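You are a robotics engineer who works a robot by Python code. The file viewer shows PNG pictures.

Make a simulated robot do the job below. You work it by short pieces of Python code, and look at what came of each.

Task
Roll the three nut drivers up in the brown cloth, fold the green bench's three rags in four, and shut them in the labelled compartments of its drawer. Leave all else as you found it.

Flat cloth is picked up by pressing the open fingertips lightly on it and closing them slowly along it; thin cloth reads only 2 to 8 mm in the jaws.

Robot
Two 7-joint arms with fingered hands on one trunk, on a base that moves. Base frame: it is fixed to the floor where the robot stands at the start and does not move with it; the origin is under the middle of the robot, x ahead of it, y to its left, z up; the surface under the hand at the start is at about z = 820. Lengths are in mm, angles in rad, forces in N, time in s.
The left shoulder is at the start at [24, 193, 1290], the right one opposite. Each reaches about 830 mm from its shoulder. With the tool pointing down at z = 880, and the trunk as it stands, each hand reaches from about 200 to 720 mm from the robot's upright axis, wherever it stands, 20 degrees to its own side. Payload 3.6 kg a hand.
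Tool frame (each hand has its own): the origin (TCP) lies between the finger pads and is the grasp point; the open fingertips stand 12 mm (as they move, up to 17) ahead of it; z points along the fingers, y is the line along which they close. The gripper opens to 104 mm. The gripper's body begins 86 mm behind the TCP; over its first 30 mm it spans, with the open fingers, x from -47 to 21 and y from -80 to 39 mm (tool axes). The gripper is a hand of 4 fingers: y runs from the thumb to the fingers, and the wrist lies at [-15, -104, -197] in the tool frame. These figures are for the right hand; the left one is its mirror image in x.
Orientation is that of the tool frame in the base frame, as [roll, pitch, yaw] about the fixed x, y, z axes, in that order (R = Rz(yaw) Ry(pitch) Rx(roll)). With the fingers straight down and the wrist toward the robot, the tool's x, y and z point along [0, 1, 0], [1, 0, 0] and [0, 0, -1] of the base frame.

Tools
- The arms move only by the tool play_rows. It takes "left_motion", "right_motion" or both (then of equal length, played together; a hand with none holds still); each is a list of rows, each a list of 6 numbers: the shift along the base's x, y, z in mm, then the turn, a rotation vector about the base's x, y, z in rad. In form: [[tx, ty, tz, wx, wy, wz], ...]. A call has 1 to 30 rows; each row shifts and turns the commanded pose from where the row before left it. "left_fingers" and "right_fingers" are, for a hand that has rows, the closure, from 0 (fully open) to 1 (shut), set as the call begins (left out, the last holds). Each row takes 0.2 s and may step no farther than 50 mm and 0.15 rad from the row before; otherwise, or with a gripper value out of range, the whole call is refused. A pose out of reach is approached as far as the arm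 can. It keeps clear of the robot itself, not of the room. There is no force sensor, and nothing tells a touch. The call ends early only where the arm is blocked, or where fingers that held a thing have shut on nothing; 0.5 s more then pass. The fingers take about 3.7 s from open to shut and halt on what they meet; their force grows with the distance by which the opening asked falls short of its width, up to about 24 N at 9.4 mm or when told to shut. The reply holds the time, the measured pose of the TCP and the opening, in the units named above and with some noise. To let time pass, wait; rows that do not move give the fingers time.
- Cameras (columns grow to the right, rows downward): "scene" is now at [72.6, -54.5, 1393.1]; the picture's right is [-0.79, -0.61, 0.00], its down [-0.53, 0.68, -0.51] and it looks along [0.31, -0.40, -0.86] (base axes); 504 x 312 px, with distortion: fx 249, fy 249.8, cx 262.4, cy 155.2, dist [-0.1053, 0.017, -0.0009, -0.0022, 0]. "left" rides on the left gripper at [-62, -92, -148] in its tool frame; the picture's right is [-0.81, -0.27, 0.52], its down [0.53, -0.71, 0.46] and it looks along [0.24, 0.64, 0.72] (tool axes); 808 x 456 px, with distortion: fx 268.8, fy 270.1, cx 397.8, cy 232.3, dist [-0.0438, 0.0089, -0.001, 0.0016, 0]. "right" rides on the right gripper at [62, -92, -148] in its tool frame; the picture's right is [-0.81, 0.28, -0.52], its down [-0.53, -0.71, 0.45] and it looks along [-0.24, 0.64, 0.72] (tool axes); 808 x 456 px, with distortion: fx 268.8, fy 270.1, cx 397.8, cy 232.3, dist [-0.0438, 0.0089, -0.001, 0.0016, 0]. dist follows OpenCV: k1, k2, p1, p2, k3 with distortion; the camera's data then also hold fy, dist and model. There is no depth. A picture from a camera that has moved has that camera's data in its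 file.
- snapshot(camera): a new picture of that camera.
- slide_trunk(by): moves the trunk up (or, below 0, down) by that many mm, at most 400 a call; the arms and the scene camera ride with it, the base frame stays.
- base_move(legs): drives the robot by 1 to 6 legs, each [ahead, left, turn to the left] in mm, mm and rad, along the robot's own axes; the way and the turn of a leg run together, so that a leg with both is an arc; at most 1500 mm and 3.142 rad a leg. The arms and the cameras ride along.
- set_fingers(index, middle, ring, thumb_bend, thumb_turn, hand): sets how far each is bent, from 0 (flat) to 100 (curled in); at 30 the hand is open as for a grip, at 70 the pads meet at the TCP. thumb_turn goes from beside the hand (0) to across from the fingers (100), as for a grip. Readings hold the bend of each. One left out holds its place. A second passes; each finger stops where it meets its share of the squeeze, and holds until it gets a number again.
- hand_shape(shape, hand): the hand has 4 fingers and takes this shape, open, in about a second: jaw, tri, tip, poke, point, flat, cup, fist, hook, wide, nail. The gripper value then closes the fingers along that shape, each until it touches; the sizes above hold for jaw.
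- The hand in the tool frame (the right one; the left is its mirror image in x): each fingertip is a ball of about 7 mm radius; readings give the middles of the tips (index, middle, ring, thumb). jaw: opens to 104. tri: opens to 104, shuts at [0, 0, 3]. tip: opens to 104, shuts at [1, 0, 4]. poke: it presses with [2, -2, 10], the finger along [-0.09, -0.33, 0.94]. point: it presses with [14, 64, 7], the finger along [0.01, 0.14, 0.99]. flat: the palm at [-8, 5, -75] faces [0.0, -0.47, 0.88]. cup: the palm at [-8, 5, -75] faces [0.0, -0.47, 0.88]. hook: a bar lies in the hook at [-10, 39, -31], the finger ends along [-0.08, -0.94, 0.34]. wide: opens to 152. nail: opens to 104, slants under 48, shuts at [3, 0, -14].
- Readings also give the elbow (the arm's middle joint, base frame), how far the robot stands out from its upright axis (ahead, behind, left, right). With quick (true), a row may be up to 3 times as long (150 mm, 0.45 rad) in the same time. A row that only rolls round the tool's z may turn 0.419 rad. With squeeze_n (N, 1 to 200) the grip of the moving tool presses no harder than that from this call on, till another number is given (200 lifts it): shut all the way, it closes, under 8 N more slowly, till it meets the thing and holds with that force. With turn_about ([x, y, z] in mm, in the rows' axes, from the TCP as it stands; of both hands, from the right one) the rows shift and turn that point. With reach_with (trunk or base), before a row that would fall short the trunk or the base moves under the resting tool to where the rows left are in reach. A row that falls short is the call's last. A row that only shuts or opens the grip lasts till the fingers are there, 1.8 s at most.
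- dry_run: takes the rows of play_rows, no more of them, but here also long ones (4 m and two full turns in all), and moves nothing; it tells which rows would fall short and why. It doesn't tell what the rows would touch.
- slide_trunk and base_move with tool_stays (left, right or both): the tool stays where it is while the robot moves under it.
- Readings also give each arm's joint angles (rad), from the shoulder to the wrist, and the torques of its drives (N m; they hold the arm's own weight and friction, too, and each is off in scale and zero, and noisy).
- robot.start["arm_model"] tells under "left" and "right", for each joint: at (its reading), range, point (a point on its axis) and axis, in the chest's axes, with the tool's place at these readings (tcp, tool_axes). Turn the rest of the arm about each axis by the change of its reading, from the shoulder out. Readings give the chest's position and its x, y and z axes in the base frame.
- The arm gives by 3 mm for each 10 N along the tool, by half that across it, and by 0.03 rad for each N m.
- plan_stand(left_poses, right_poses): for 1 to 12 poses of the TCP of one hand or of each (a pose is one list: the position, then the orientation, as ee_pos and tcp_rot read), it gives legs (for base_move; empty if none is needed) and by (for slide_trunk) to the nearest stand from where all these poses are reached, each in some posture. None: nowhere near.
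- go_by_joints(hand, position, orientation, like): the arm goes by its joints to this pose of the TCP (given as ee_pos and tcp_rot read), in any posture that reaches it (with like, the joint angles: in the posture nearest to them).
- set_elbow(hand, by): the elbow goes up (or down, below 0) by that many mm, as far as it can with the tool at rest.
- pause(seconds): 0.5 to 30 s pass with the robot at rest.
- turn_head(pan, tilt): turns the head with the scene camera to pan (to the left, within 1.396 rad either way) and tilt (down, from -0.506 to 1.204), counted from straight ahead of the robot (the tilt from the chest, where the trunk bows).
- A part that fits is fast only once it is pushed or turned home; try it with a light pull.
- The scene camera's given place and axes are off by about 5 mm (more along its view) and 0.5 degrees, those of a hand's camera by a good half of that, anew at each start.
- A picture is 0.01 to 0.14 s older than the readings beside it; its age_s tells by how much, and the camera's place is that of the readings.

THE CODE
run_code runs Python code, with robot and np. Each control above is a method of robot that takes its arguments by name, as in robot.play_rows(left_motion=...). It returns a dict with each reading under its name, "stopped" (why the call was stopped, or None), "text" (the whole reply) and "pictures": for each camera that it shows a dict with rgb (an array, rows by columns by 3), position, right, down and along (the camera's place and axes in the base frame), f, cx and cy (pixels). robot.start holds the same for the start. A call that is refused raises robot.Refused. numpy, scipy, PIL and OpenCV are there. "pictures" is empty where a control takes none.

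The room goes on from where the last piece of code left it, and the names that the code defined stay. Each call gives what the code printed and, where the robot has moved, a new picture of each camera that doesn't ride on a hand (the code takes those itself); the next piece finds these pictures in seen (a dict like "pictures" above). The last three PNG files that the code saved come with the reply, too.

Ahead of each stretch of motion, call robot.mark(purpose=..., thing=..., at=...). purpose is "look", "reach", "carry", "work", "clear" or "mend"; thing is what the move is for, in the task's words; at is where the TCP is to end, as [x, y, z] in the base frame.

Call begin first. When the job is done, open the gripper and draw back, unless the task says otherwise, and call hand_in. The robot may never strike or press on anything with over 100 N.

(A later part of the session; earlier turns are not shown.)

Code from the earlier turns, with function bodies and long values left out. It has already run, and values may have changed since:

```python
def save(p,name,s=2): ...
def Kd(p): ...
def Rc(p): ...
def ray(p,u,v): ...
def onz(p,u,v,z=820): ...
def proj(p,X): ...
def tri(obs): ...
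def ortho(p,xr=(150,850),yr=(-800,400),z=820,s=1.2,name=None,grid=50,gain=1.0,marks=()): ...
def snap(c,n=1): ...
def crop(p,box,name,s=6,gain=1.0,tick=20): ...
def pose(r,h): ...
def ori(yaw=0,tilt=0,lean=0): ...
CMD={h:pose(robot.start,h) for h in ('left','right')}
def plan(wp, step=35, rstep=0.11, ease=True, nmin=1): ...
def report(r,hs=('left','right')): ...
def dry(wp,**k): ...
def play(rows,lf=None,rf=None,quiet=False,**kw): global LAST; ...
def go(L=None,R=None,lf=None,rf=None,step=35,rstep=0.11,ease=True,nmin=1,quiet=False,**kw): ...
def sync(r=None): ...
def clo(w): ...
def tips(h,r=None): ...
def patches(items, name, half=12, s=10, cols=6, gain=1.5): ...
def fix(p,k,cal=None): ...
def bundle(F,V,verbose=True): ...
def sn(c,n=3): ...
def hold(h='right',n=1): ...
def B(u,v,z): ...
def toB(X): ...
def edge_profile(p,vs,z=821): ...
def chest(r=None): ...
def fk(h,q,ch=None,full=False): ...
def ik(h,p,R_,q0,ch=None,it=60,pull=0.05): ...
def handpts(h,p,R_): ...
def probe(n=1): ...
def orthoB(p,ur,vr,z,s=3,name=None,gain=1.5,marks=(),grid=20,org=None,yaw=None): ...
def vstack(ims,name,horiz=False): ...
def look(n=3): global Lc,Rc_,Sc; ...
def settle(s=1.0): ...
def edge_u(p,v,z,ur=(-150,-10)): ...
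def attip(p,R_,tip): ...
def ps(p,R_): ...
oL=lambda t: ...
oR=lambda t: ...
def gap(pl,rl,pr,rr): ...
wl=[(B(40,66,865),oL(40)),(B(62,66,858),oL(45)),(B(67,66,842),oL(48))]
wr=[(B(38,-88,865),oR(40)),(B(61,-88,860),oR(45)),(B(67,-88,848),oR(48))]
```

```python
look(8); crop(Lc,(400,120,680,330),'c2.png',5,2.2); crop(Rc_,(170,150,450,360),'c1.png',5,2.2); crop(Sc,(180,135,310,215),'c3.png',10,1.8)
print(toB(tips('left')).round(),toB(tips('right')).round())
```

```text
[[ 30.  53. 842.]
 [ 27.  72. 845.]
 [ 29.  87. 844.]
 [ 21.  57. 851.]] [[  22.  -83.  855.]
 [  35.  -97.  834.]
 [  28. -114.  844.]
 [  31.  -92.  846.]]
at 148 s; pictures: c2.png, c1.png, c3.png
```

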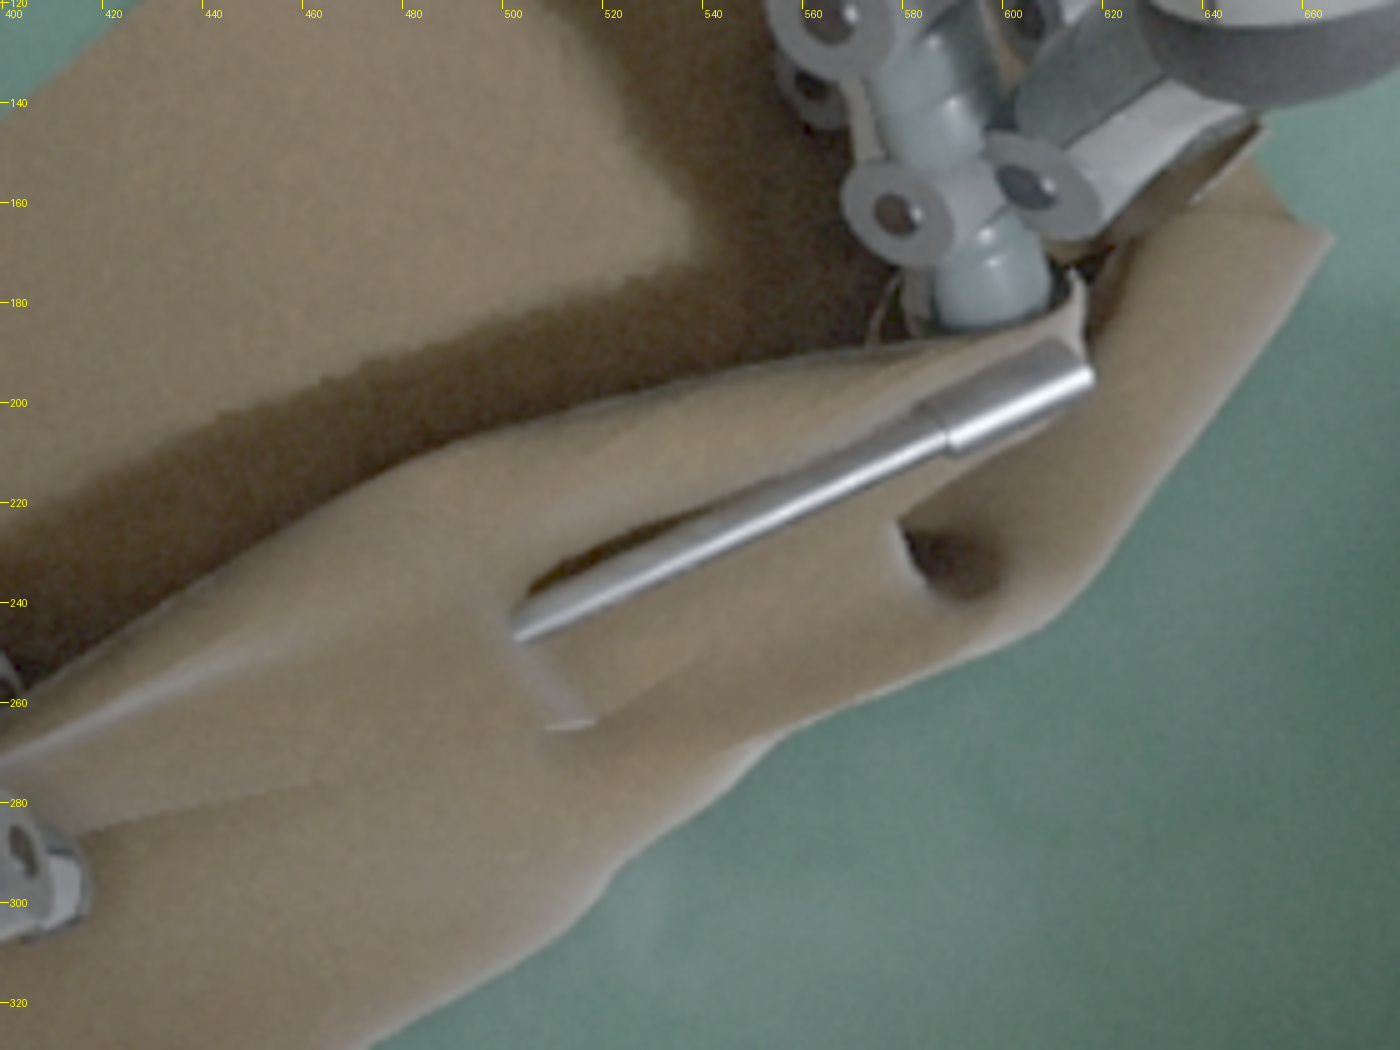

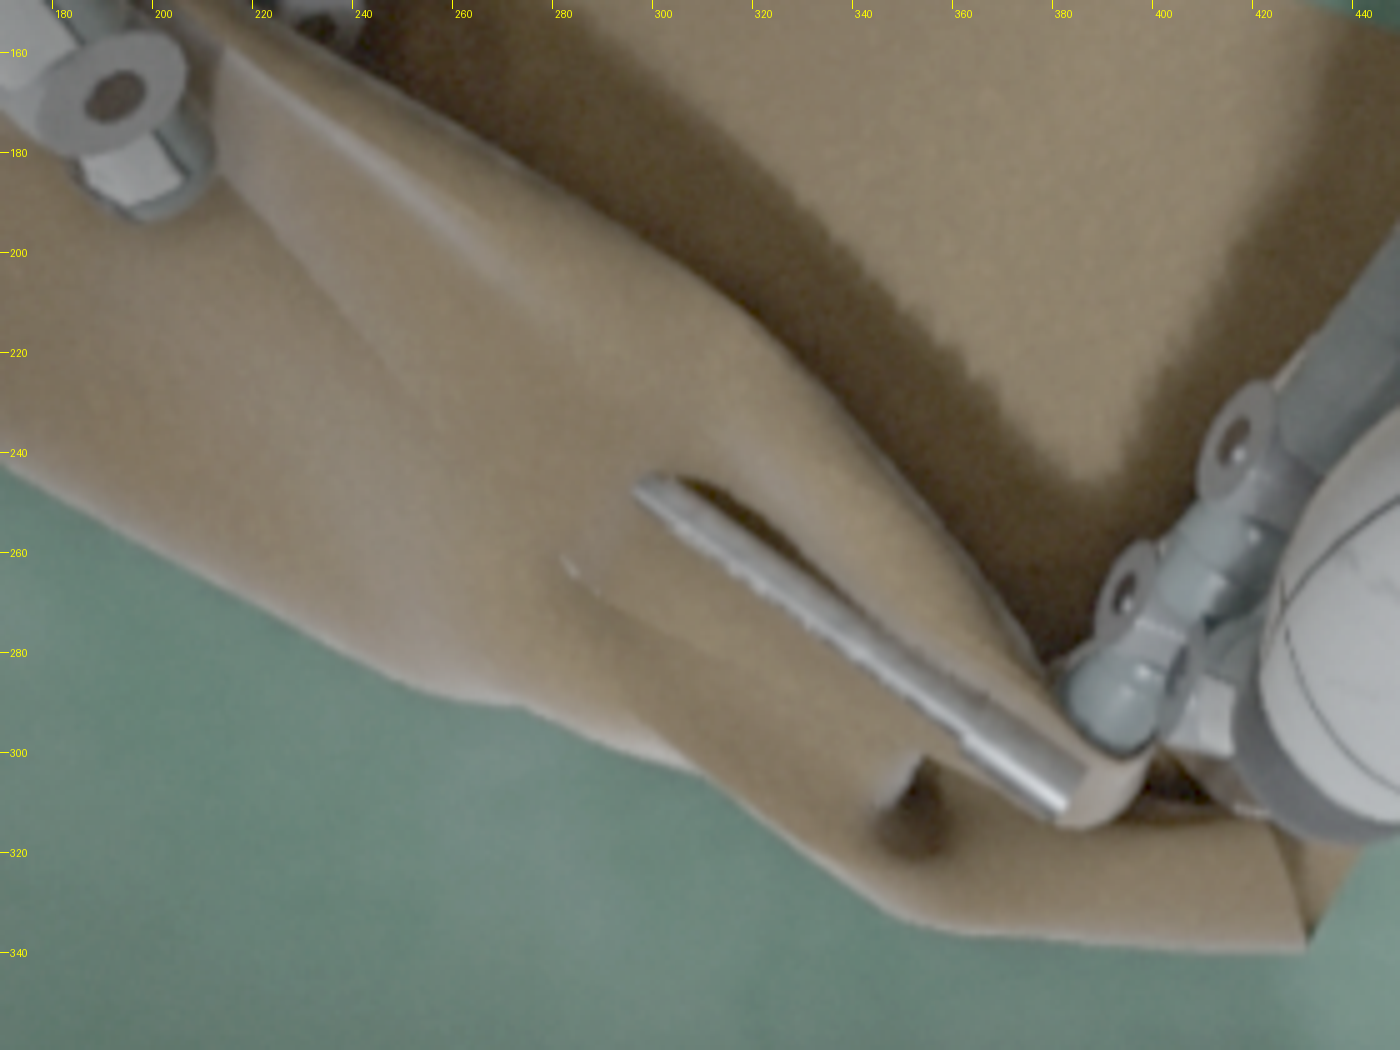

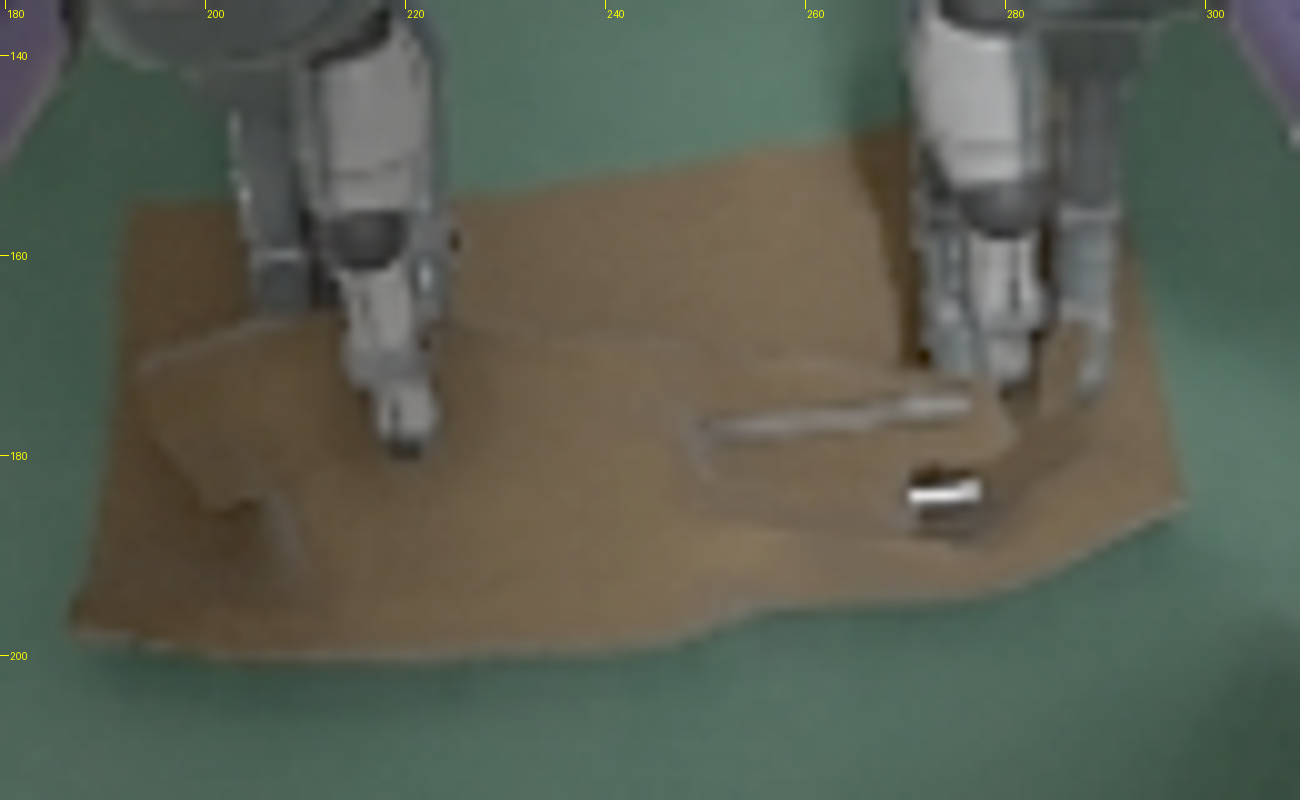

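```python
for n,a,b,c in [('end',(615,190.5),(383,308),(276.5,175)),('neck',(587,205),(364,293),(270,175.5)),('root',(503,243),(298,247),(250,177.5)),('dimple',(590,232),(352,313),(274,184))]:
    X,e=tri([(Lc,*a),(Rc_,*b)]); X2,e2=tri([(Lc,*a),(Rc_,*b),(Sc,*c)]); print(n,toB(X).round(1),e,toB(X2).round(1),e2)
for n,a,b in [('hemkink',(514,264.5),(284,263)),('Rcorner',(666,167),(430.5,339))]:
    X,e=tri([(Lc,*a),(Rc_,*b)]); print(n,toB(X).round(1),e)
```

```text
end [ 10.8 -84.  859.6] [1.3, 1.3] [ 10.9 -83.8 859.9] [1.3, 1.2, 0.2]
neck [ 10.9 -69.  854.5] [0.6, 0.6] [ 11.9 -68.  857.2] [0.6, 0.8, 0.3]
root [ 14.7 -16.5 847.7] [1.4, 1.4] [ 14.8 -17.  847.9] [1.5, 1.5, 1.1]
dimple [-15.6 -73.2 831.1] [0.8, 0.8] [ -8.4 -71.5 845.7] [4.4, 1.6, 5.3]
hemkink [  1.5 -14.5 852.6] [0.5, 0.5]
Rcorner [  -7.7 -142.8  821.3] [1.0, 1.0]
at 148 s; pictures: none, as the robot has not moved
```

```python
robot.mark(purpose='mend',thing='brown cloth flap off the shafts',at=B(15,58,885).tolist())
r=go(L=[(B(33,59,850),oL(44)),(B(28,57,866),oL(38)),(B(18,56,884),oL(30))],R=[(B(32,-88,853),oR(44)),(B(28,-90,868),oR(38)),(B(18,-92,886),oR(30))],step=6,rstep=0.06)
settle(); look(5); save(Lc,'left.png'); save(Rc_,'right.png'); crop(Sc,(170,120,320,220),'c3.png',9,1.8)
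```

```text
left pos [512.3  39.1 883.9] err [-0.6 -1.6 -0.1] rerr [-0.1 -0.   0.1] w 0.0 bend [70.0, 72.0, 72.0, 70.0, 100.0] elbow [329.0, 285.0, 1063.0]
right pos [ 494.5 -105.9  885.5] err [ 0.4  0.2 -0.5] rerr [-0.3  0.   0.1] w 0.3 bend [73.0, 64.0, 71.0, 75.0, 100.0] elbow [265.0, -294.0, 1024.0]
["left joints allow a turn about the tool's z of: [1.92, -1.92]", "right joints allow a turn about the tool's z of: [2.269, -2.443]"]
at 151 s; pictures: scene, left.png, right.png, c3.png
```

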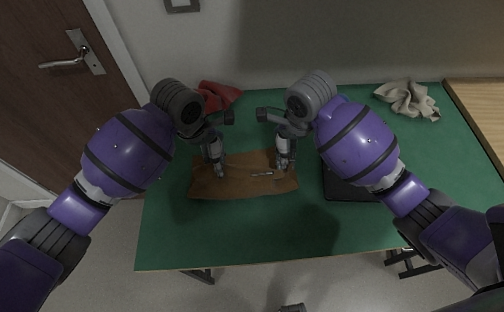

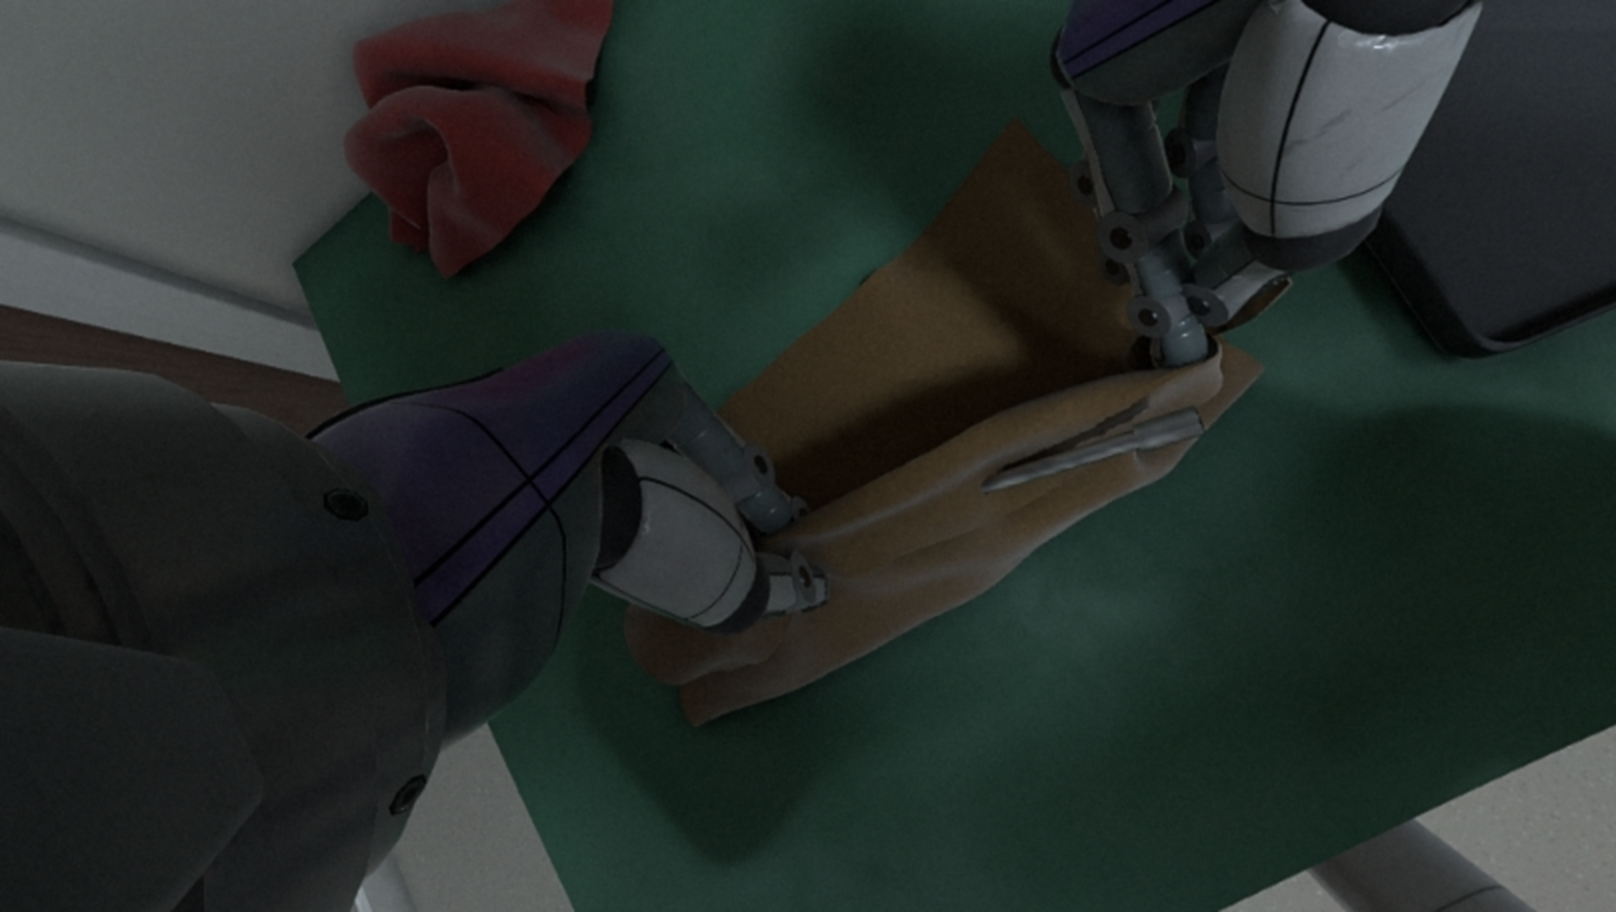

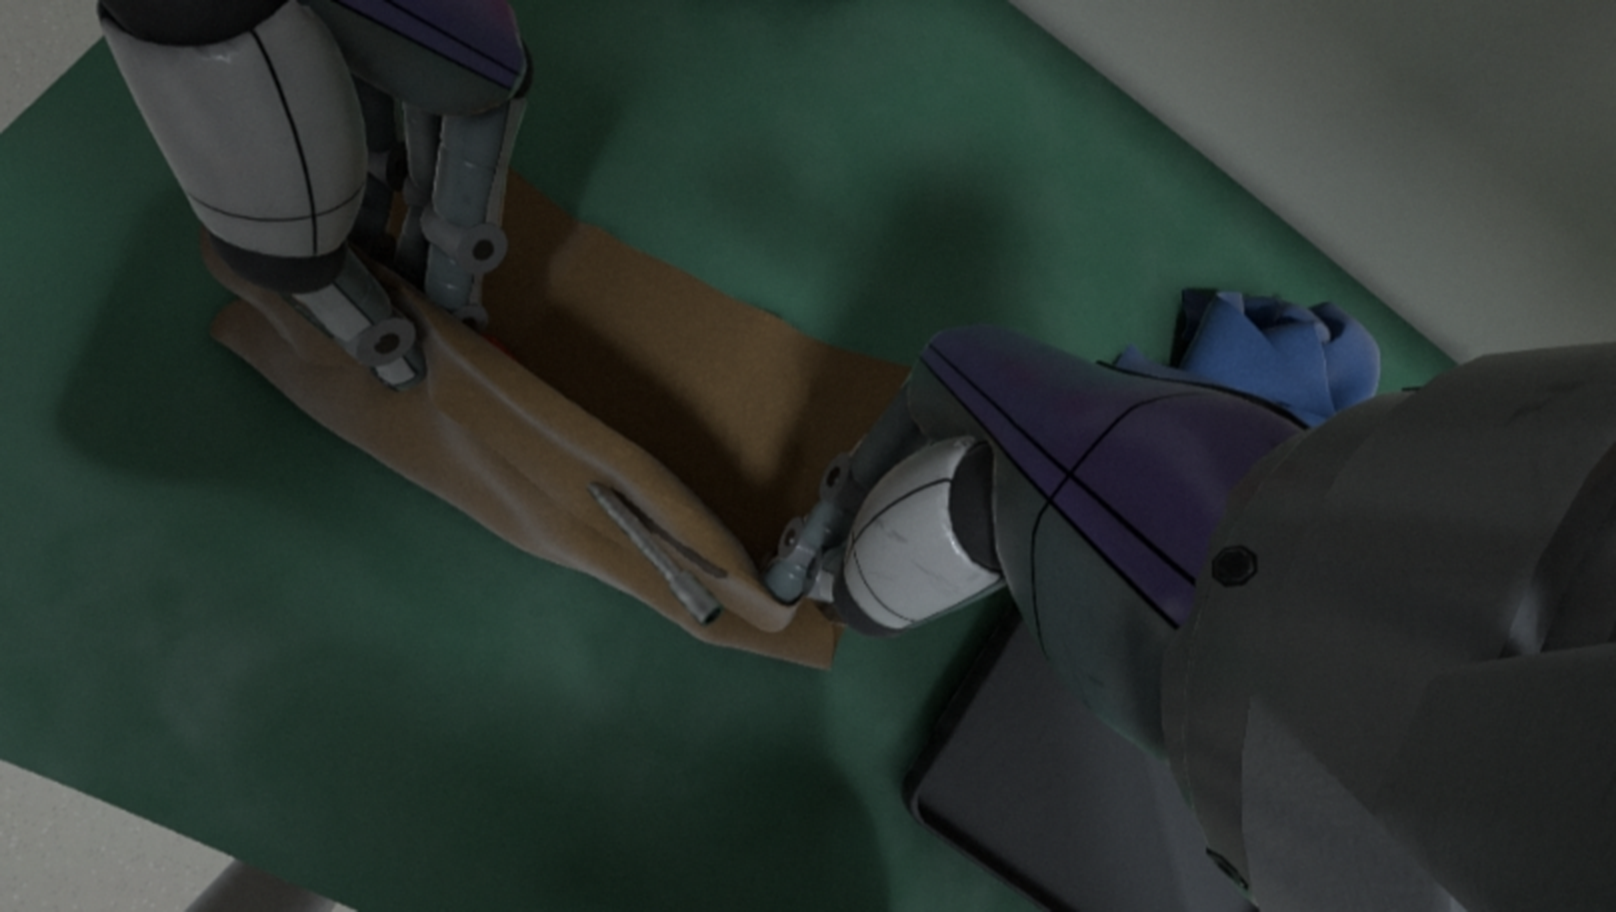

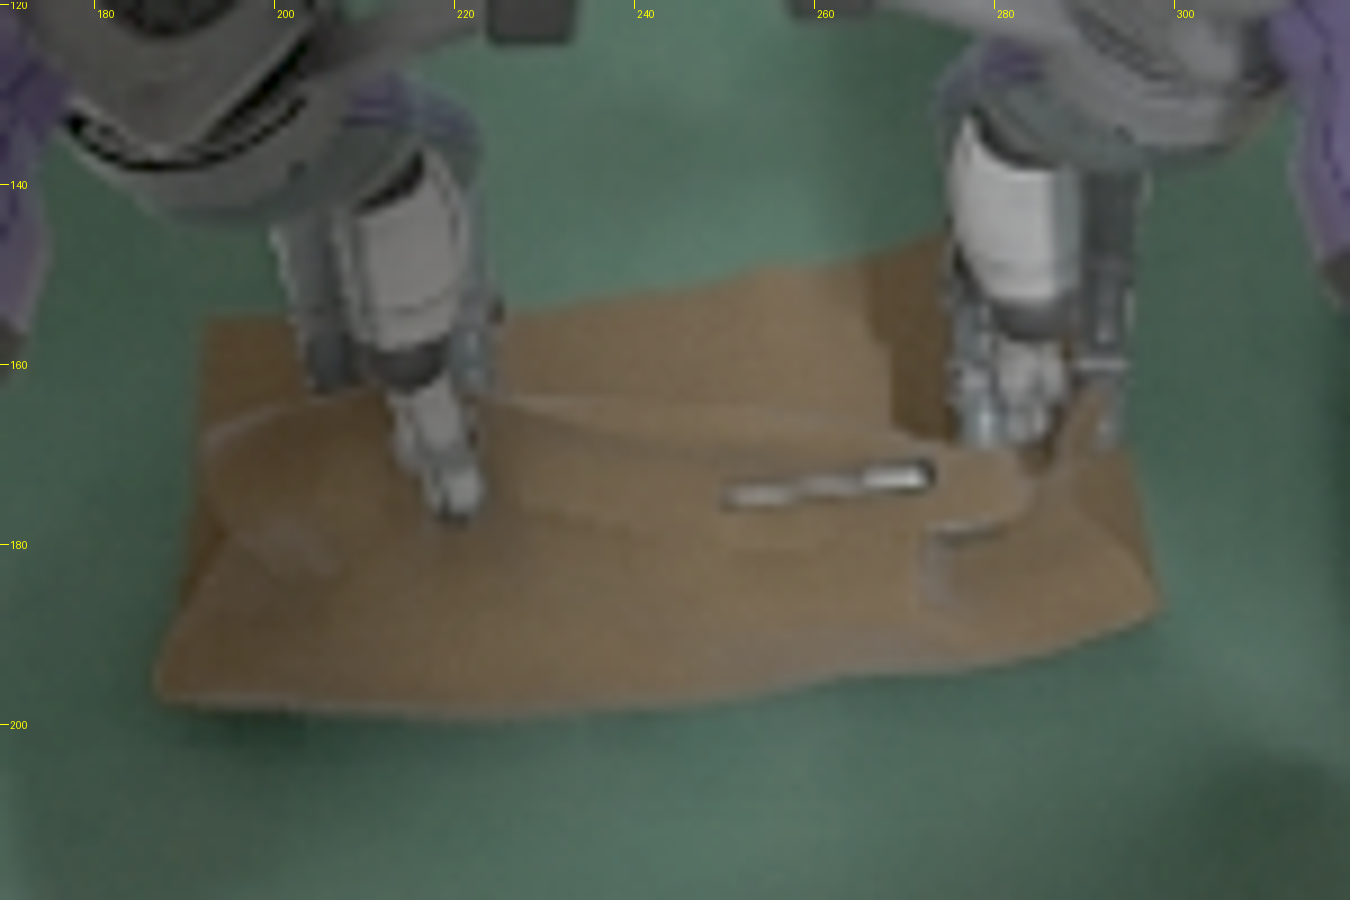

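```python
robot.mark(purpose='mend',thing='brown cloth flap off the shafts',at=B(-50,56,880).tolist())
r=go(L=[(B(-15,56,888),oL(33)),(B(-50,56,880),oL(36))],R=[(B(-15,-92,890),oR(33)),(B(-50,-92,880),oR(36))],step=7,rstep=0.06)
settle(); look(5); save(Lc,'left.png'); save(Rc_,'right.png'); crop(Sc,(170,120,320,240),'c3.png',9,1.8)
```

```text
left pos [445.1  47.6 880.3] err [-0.3 -1.7  0.3] rerr [-0.  -0.   0.1] w 0.0 bend [69.0, 72.0, 72.0, 70.0, 100.0] elbow [302.0, 302.0, 1050.0]
right pos [426.9 -96.8 879.7] err [ 0.3  0.7 -0.3] rerr [ 0.1  0.2 -0.2] w 0.3 bend [73.0, 64.0, 71.0, 75.0, 100.0] elbow [229.0, -298.0, 1010.0]
["left joints allow a turn about the tool's z of: [2.269, -2.269]", "right joints allow a turn about the tool's z of: [2.443, -3.491]"]
at 154 s; pictures: scene, left.png, right.png, c3.png
```

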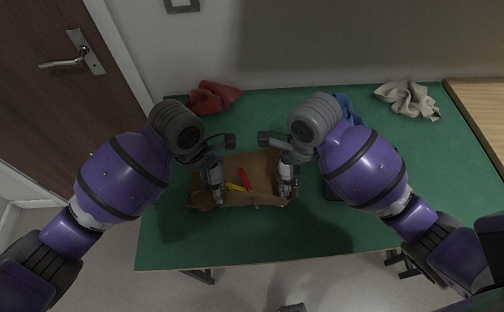

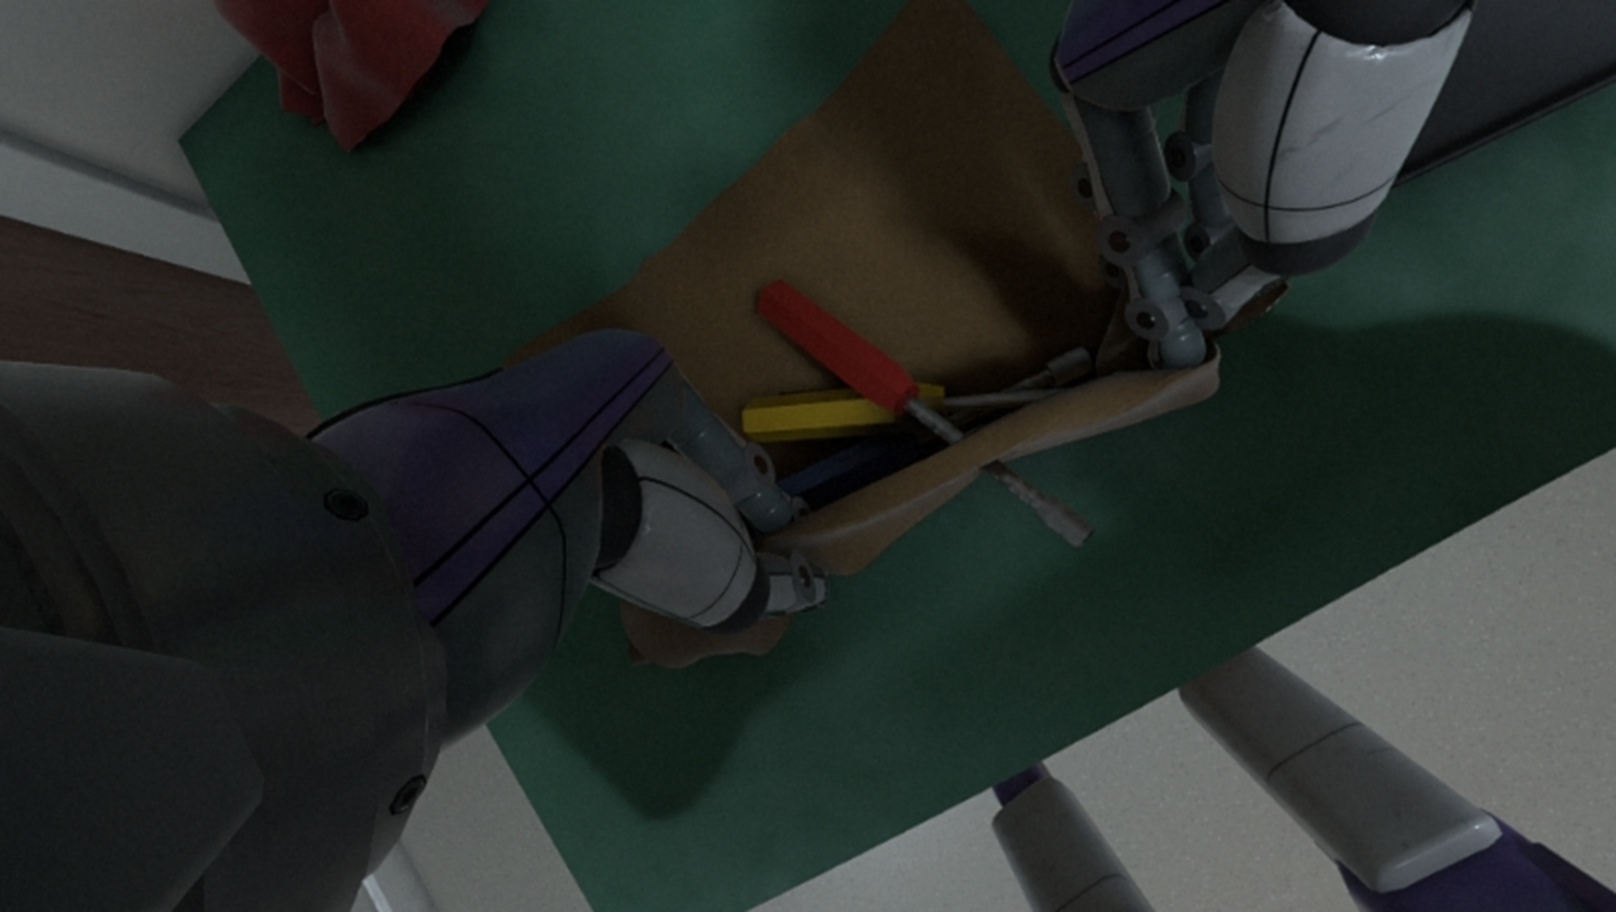

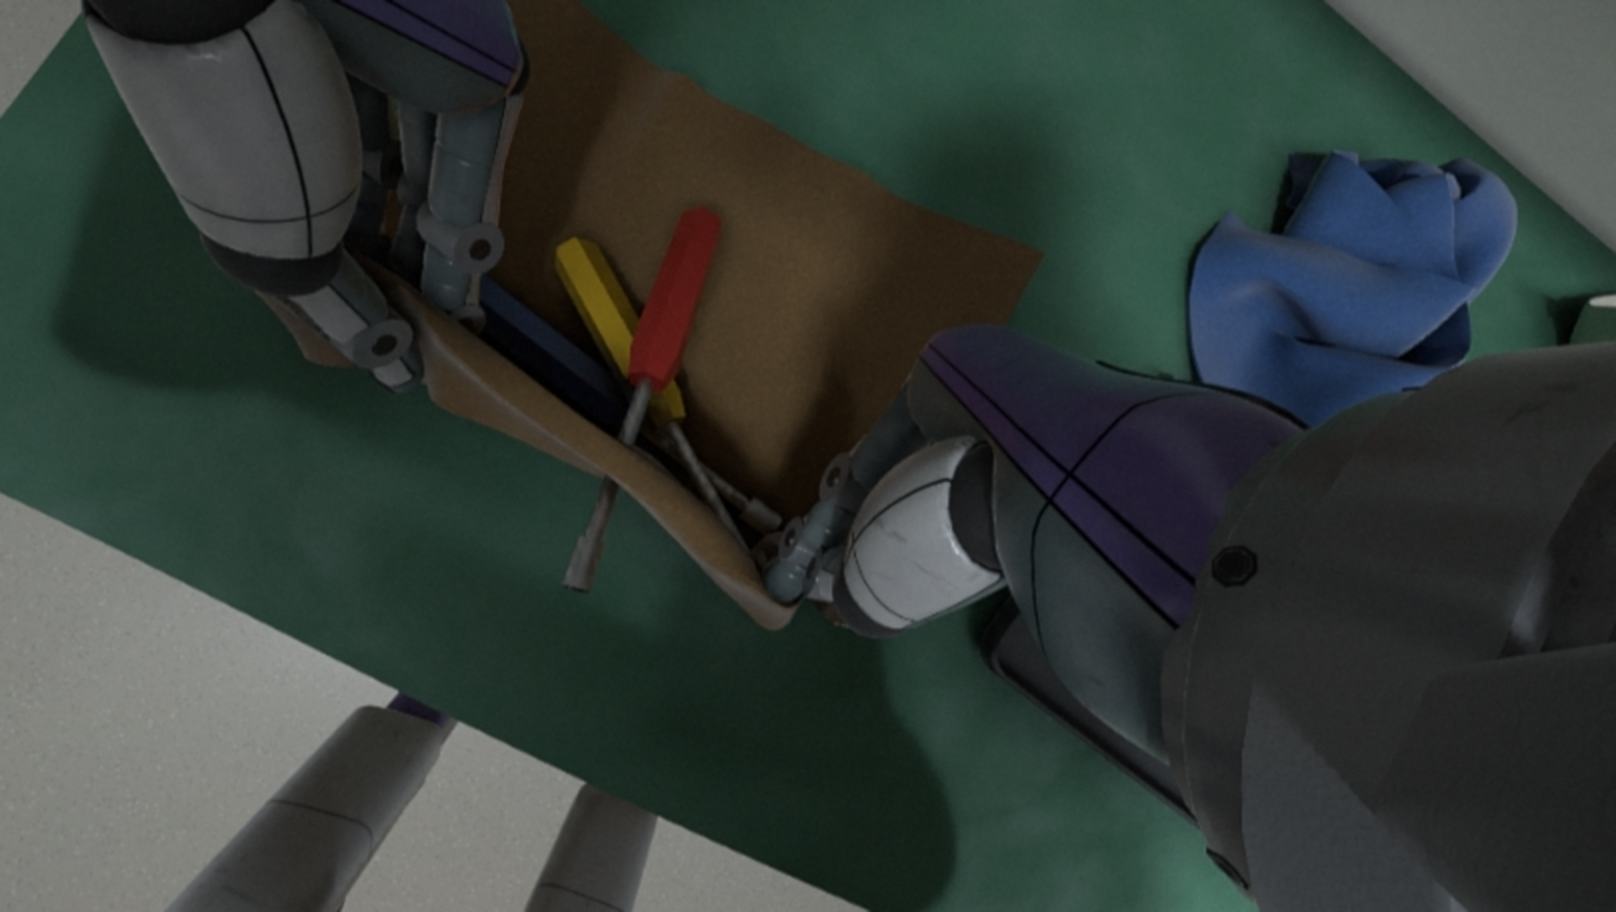

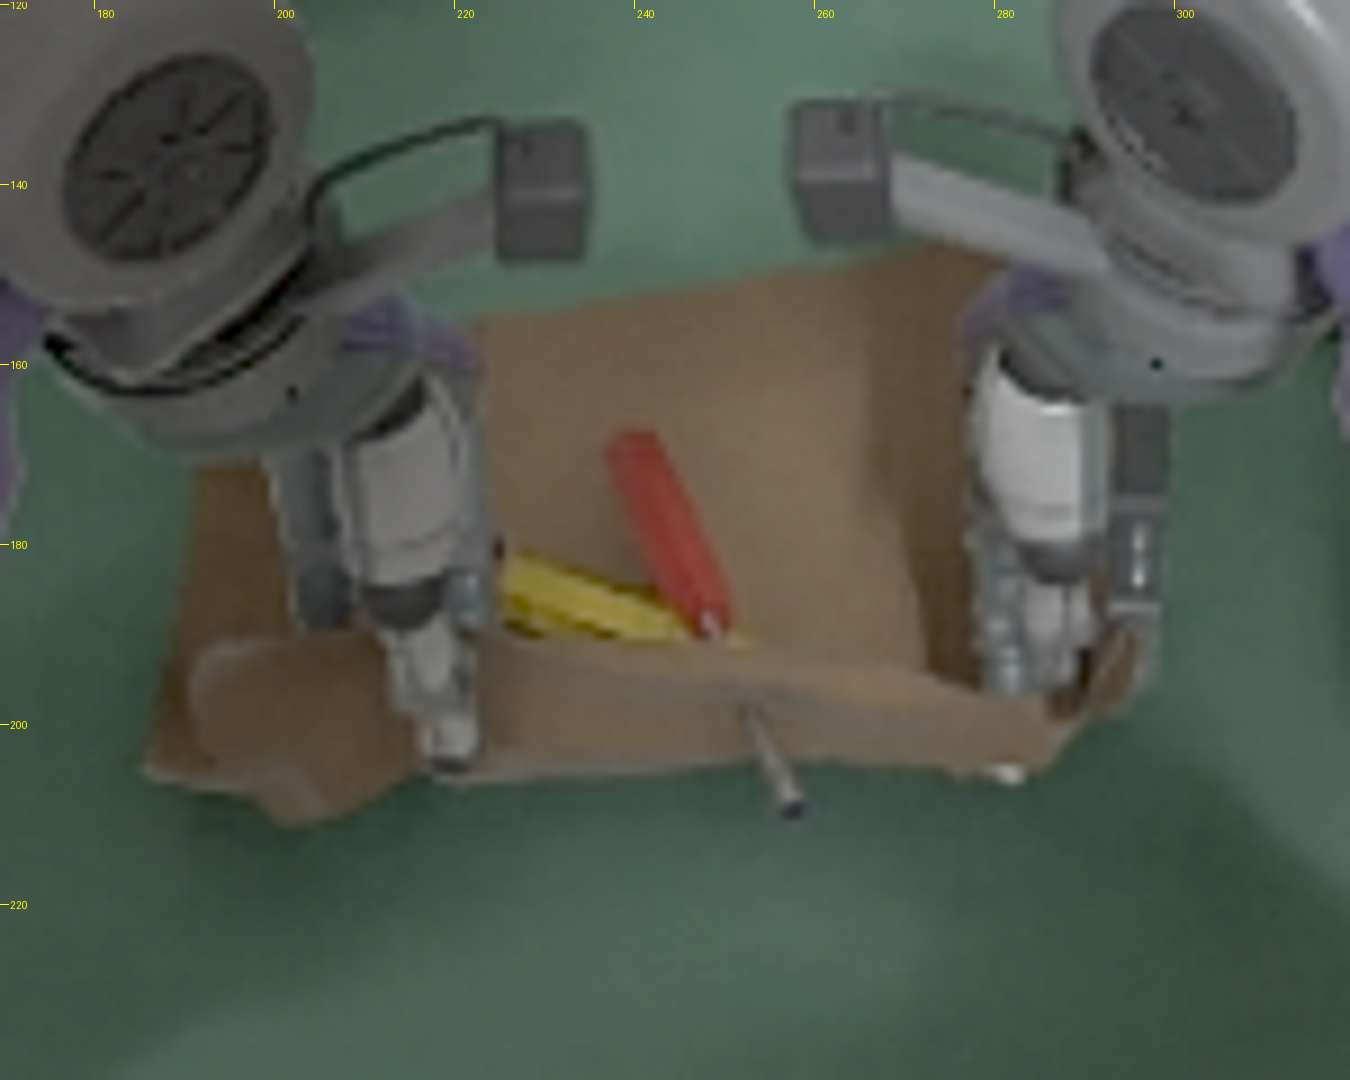

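```python
robot.mark(purpose='mend',thing='brown cloth flap off the shafts',at=B(-105,50,858).tolist())
r=go(L=[(B(-80,53,870),oL(35)),(B(-105,49,858),oL(34))],R=[(B(-78,-94,868),oR(35)),(B(-100,-97,856),oR(34))],step=6,rstep=0.06)
settle(); look(5); save(Lc,'left.png'); save(Rc_,'right.png'); crop(Sc,(170,130,320,260),'c3.png',8,1.8)
```

```text
left pos [390.5  47.7 858.5] err [ 0.5 -1.6  0.5] rerr [-0.1 -0.1  0.2] w 0.0 bend [69.0, 72.0, 72.0, 70.0, 100.0] elbow [262.0, 322.0, 1035.0]
right pos [377.1 -95.4 856.1] err [0.7 0.7 0.1] rerr [-0.1  0.1 -0.2] w 0.3 bend [73.0, 64.0, 71.0, 75.0, 100.0] elbow [179.0, -313.0, 1004.0]
["left joints allow a turn about the tool's z of: [3.665, -2.443]", "right joints allow a turn about the tool's z of: [0.349, -3.84]"]
at 157 s; pictures: scene, left.png, right.png, c3.png
```

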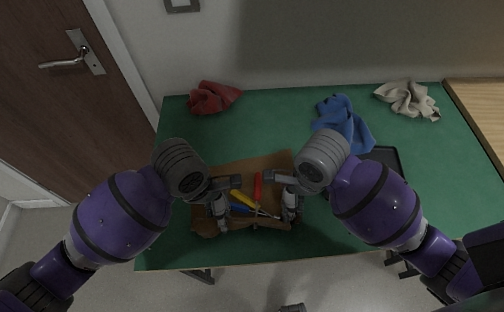

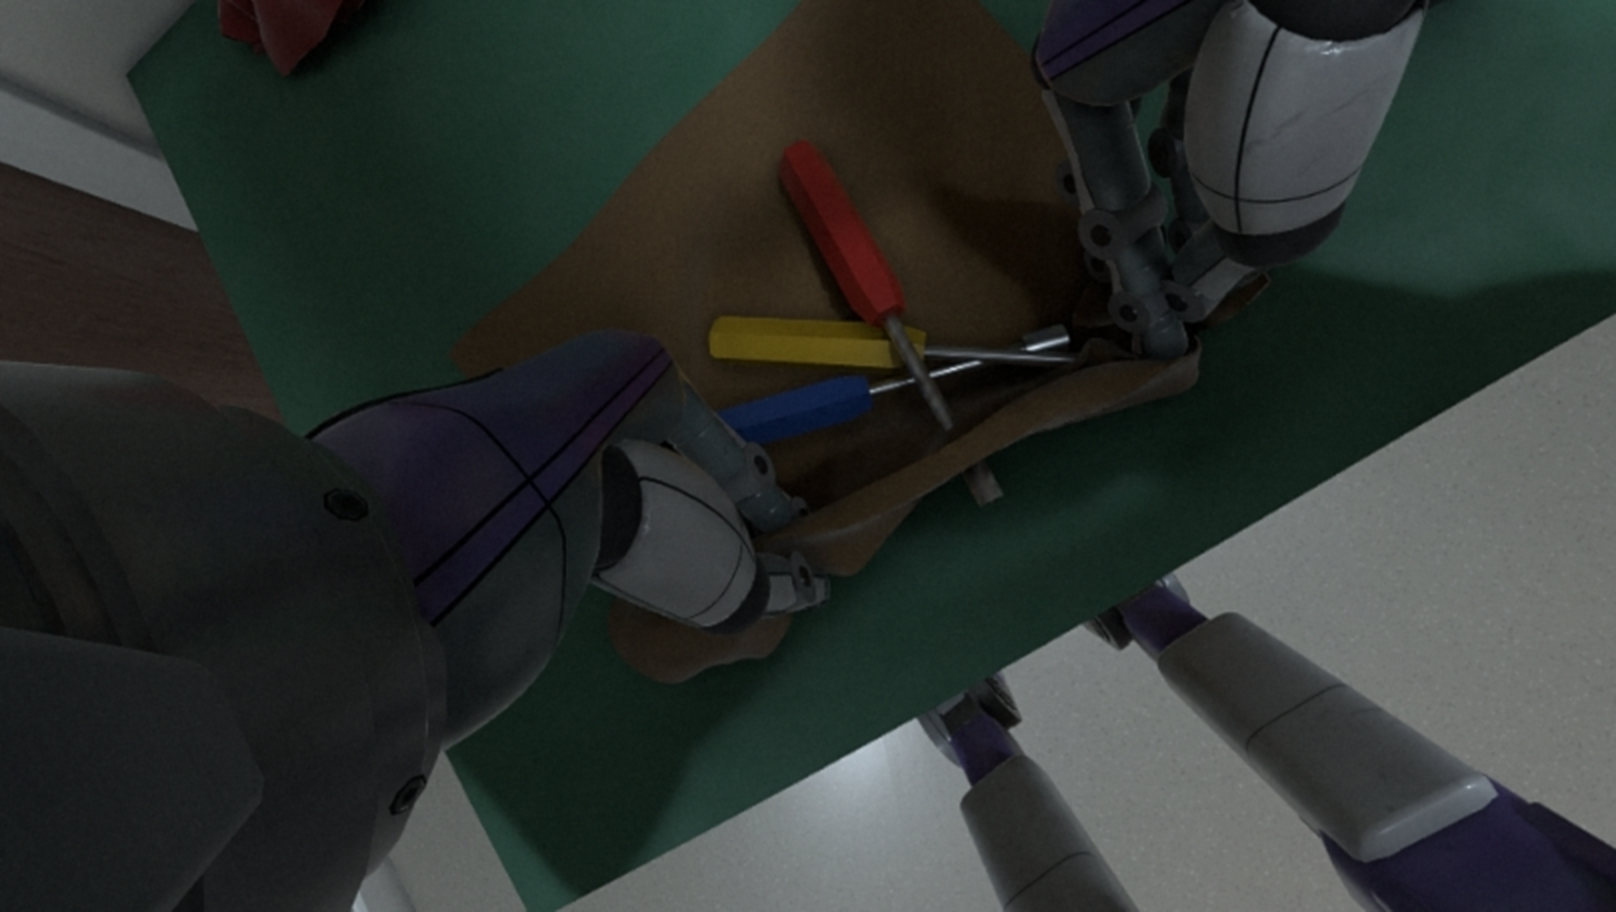

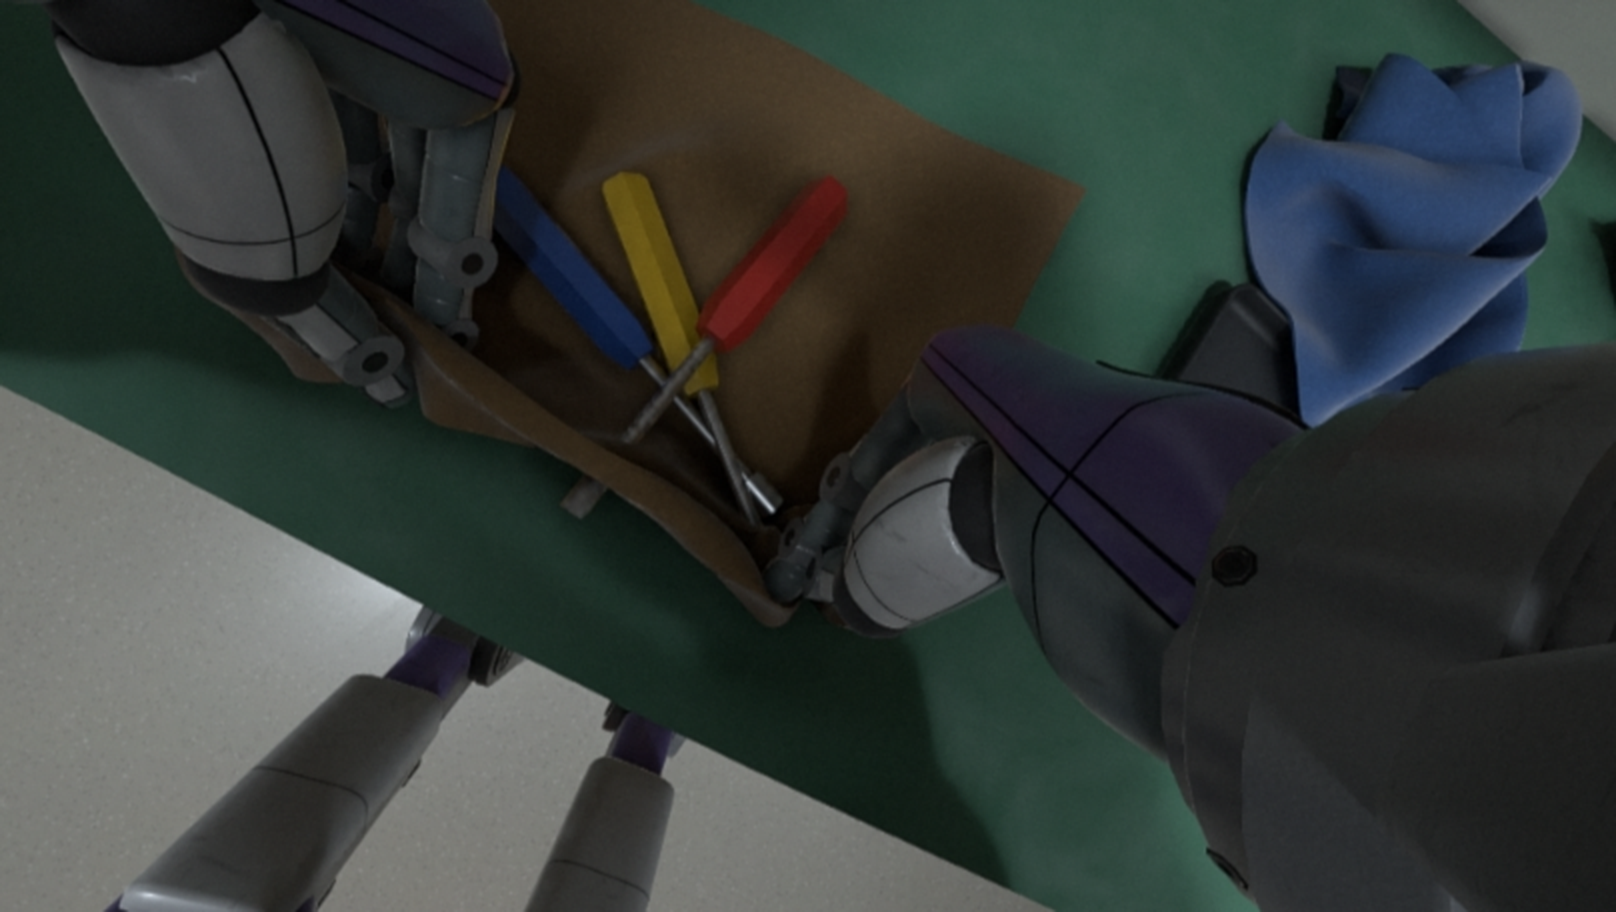

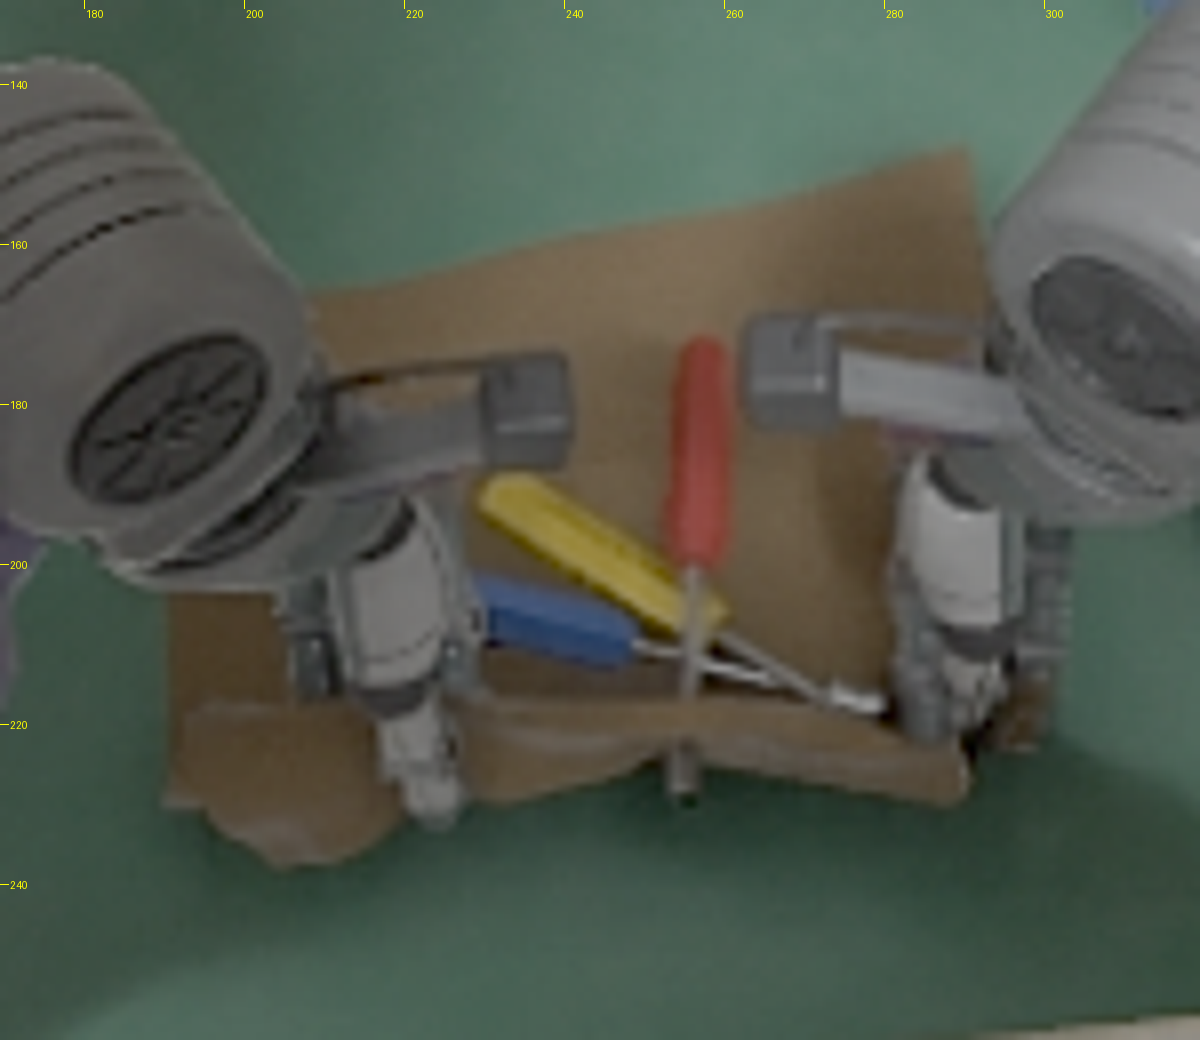

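```python
vstack([orthoB(p,(-200,150),(-170,170),824,2.0,gain=1.8) for p in (Lc,Rc_)],'c1.png',True)
for n,a,b in [('farR',None,(541.5,94.5)),('farL',(225,177.5),None)]:
    print(n,toB(onz(Lc,*a,821) if a else onz(Rc_,*b,821)).round())
print('bench edge',toB(np.array([[334,262,820],[301,-16,820],[264,-340,820]])).round())
robot.mark(purpose='mend',thing='brown cloth laid flat again',at=B(-160,50,838).tolist())
r=robot.base_move(legs=[[-130,0,0]],tool_stays='both'); LAST=r; report(r); print(r['robot x, y, heading']); sync(); CMD['left']=(CMD['left'][0]+[0,0.5,0],CMD['left'][1])
```

```text
farR [ 117. -137.  821.]
farL [ 65. 149. 821.]
bench edge [[-188.  253.  820.]
 [-185.  -27.  820.]
 [-180. -353.  820.]]
left pos [389.4  47.8 859.1] err [-0.6 -1.5  1.1] rerr [-0.1 -0.1  0.2] w 0.0 bend [69.0, 72.0, 72.0, 70.0, 100.0] elbow [202.0, 274.0, 1062.0]
right pos [376.1 -95.1 856.3] err [-0.3  1.   0.3] rerr [-0.1  0.1 -0.2] w 0.3 bend [73.0, 64.0, 71.0, 75.0, 100.0] elbow [147.0, -274.0, 1024.0]
[-24.4, -0.6, 0.002]
at 161 s; pictures: scene, c1.png
```

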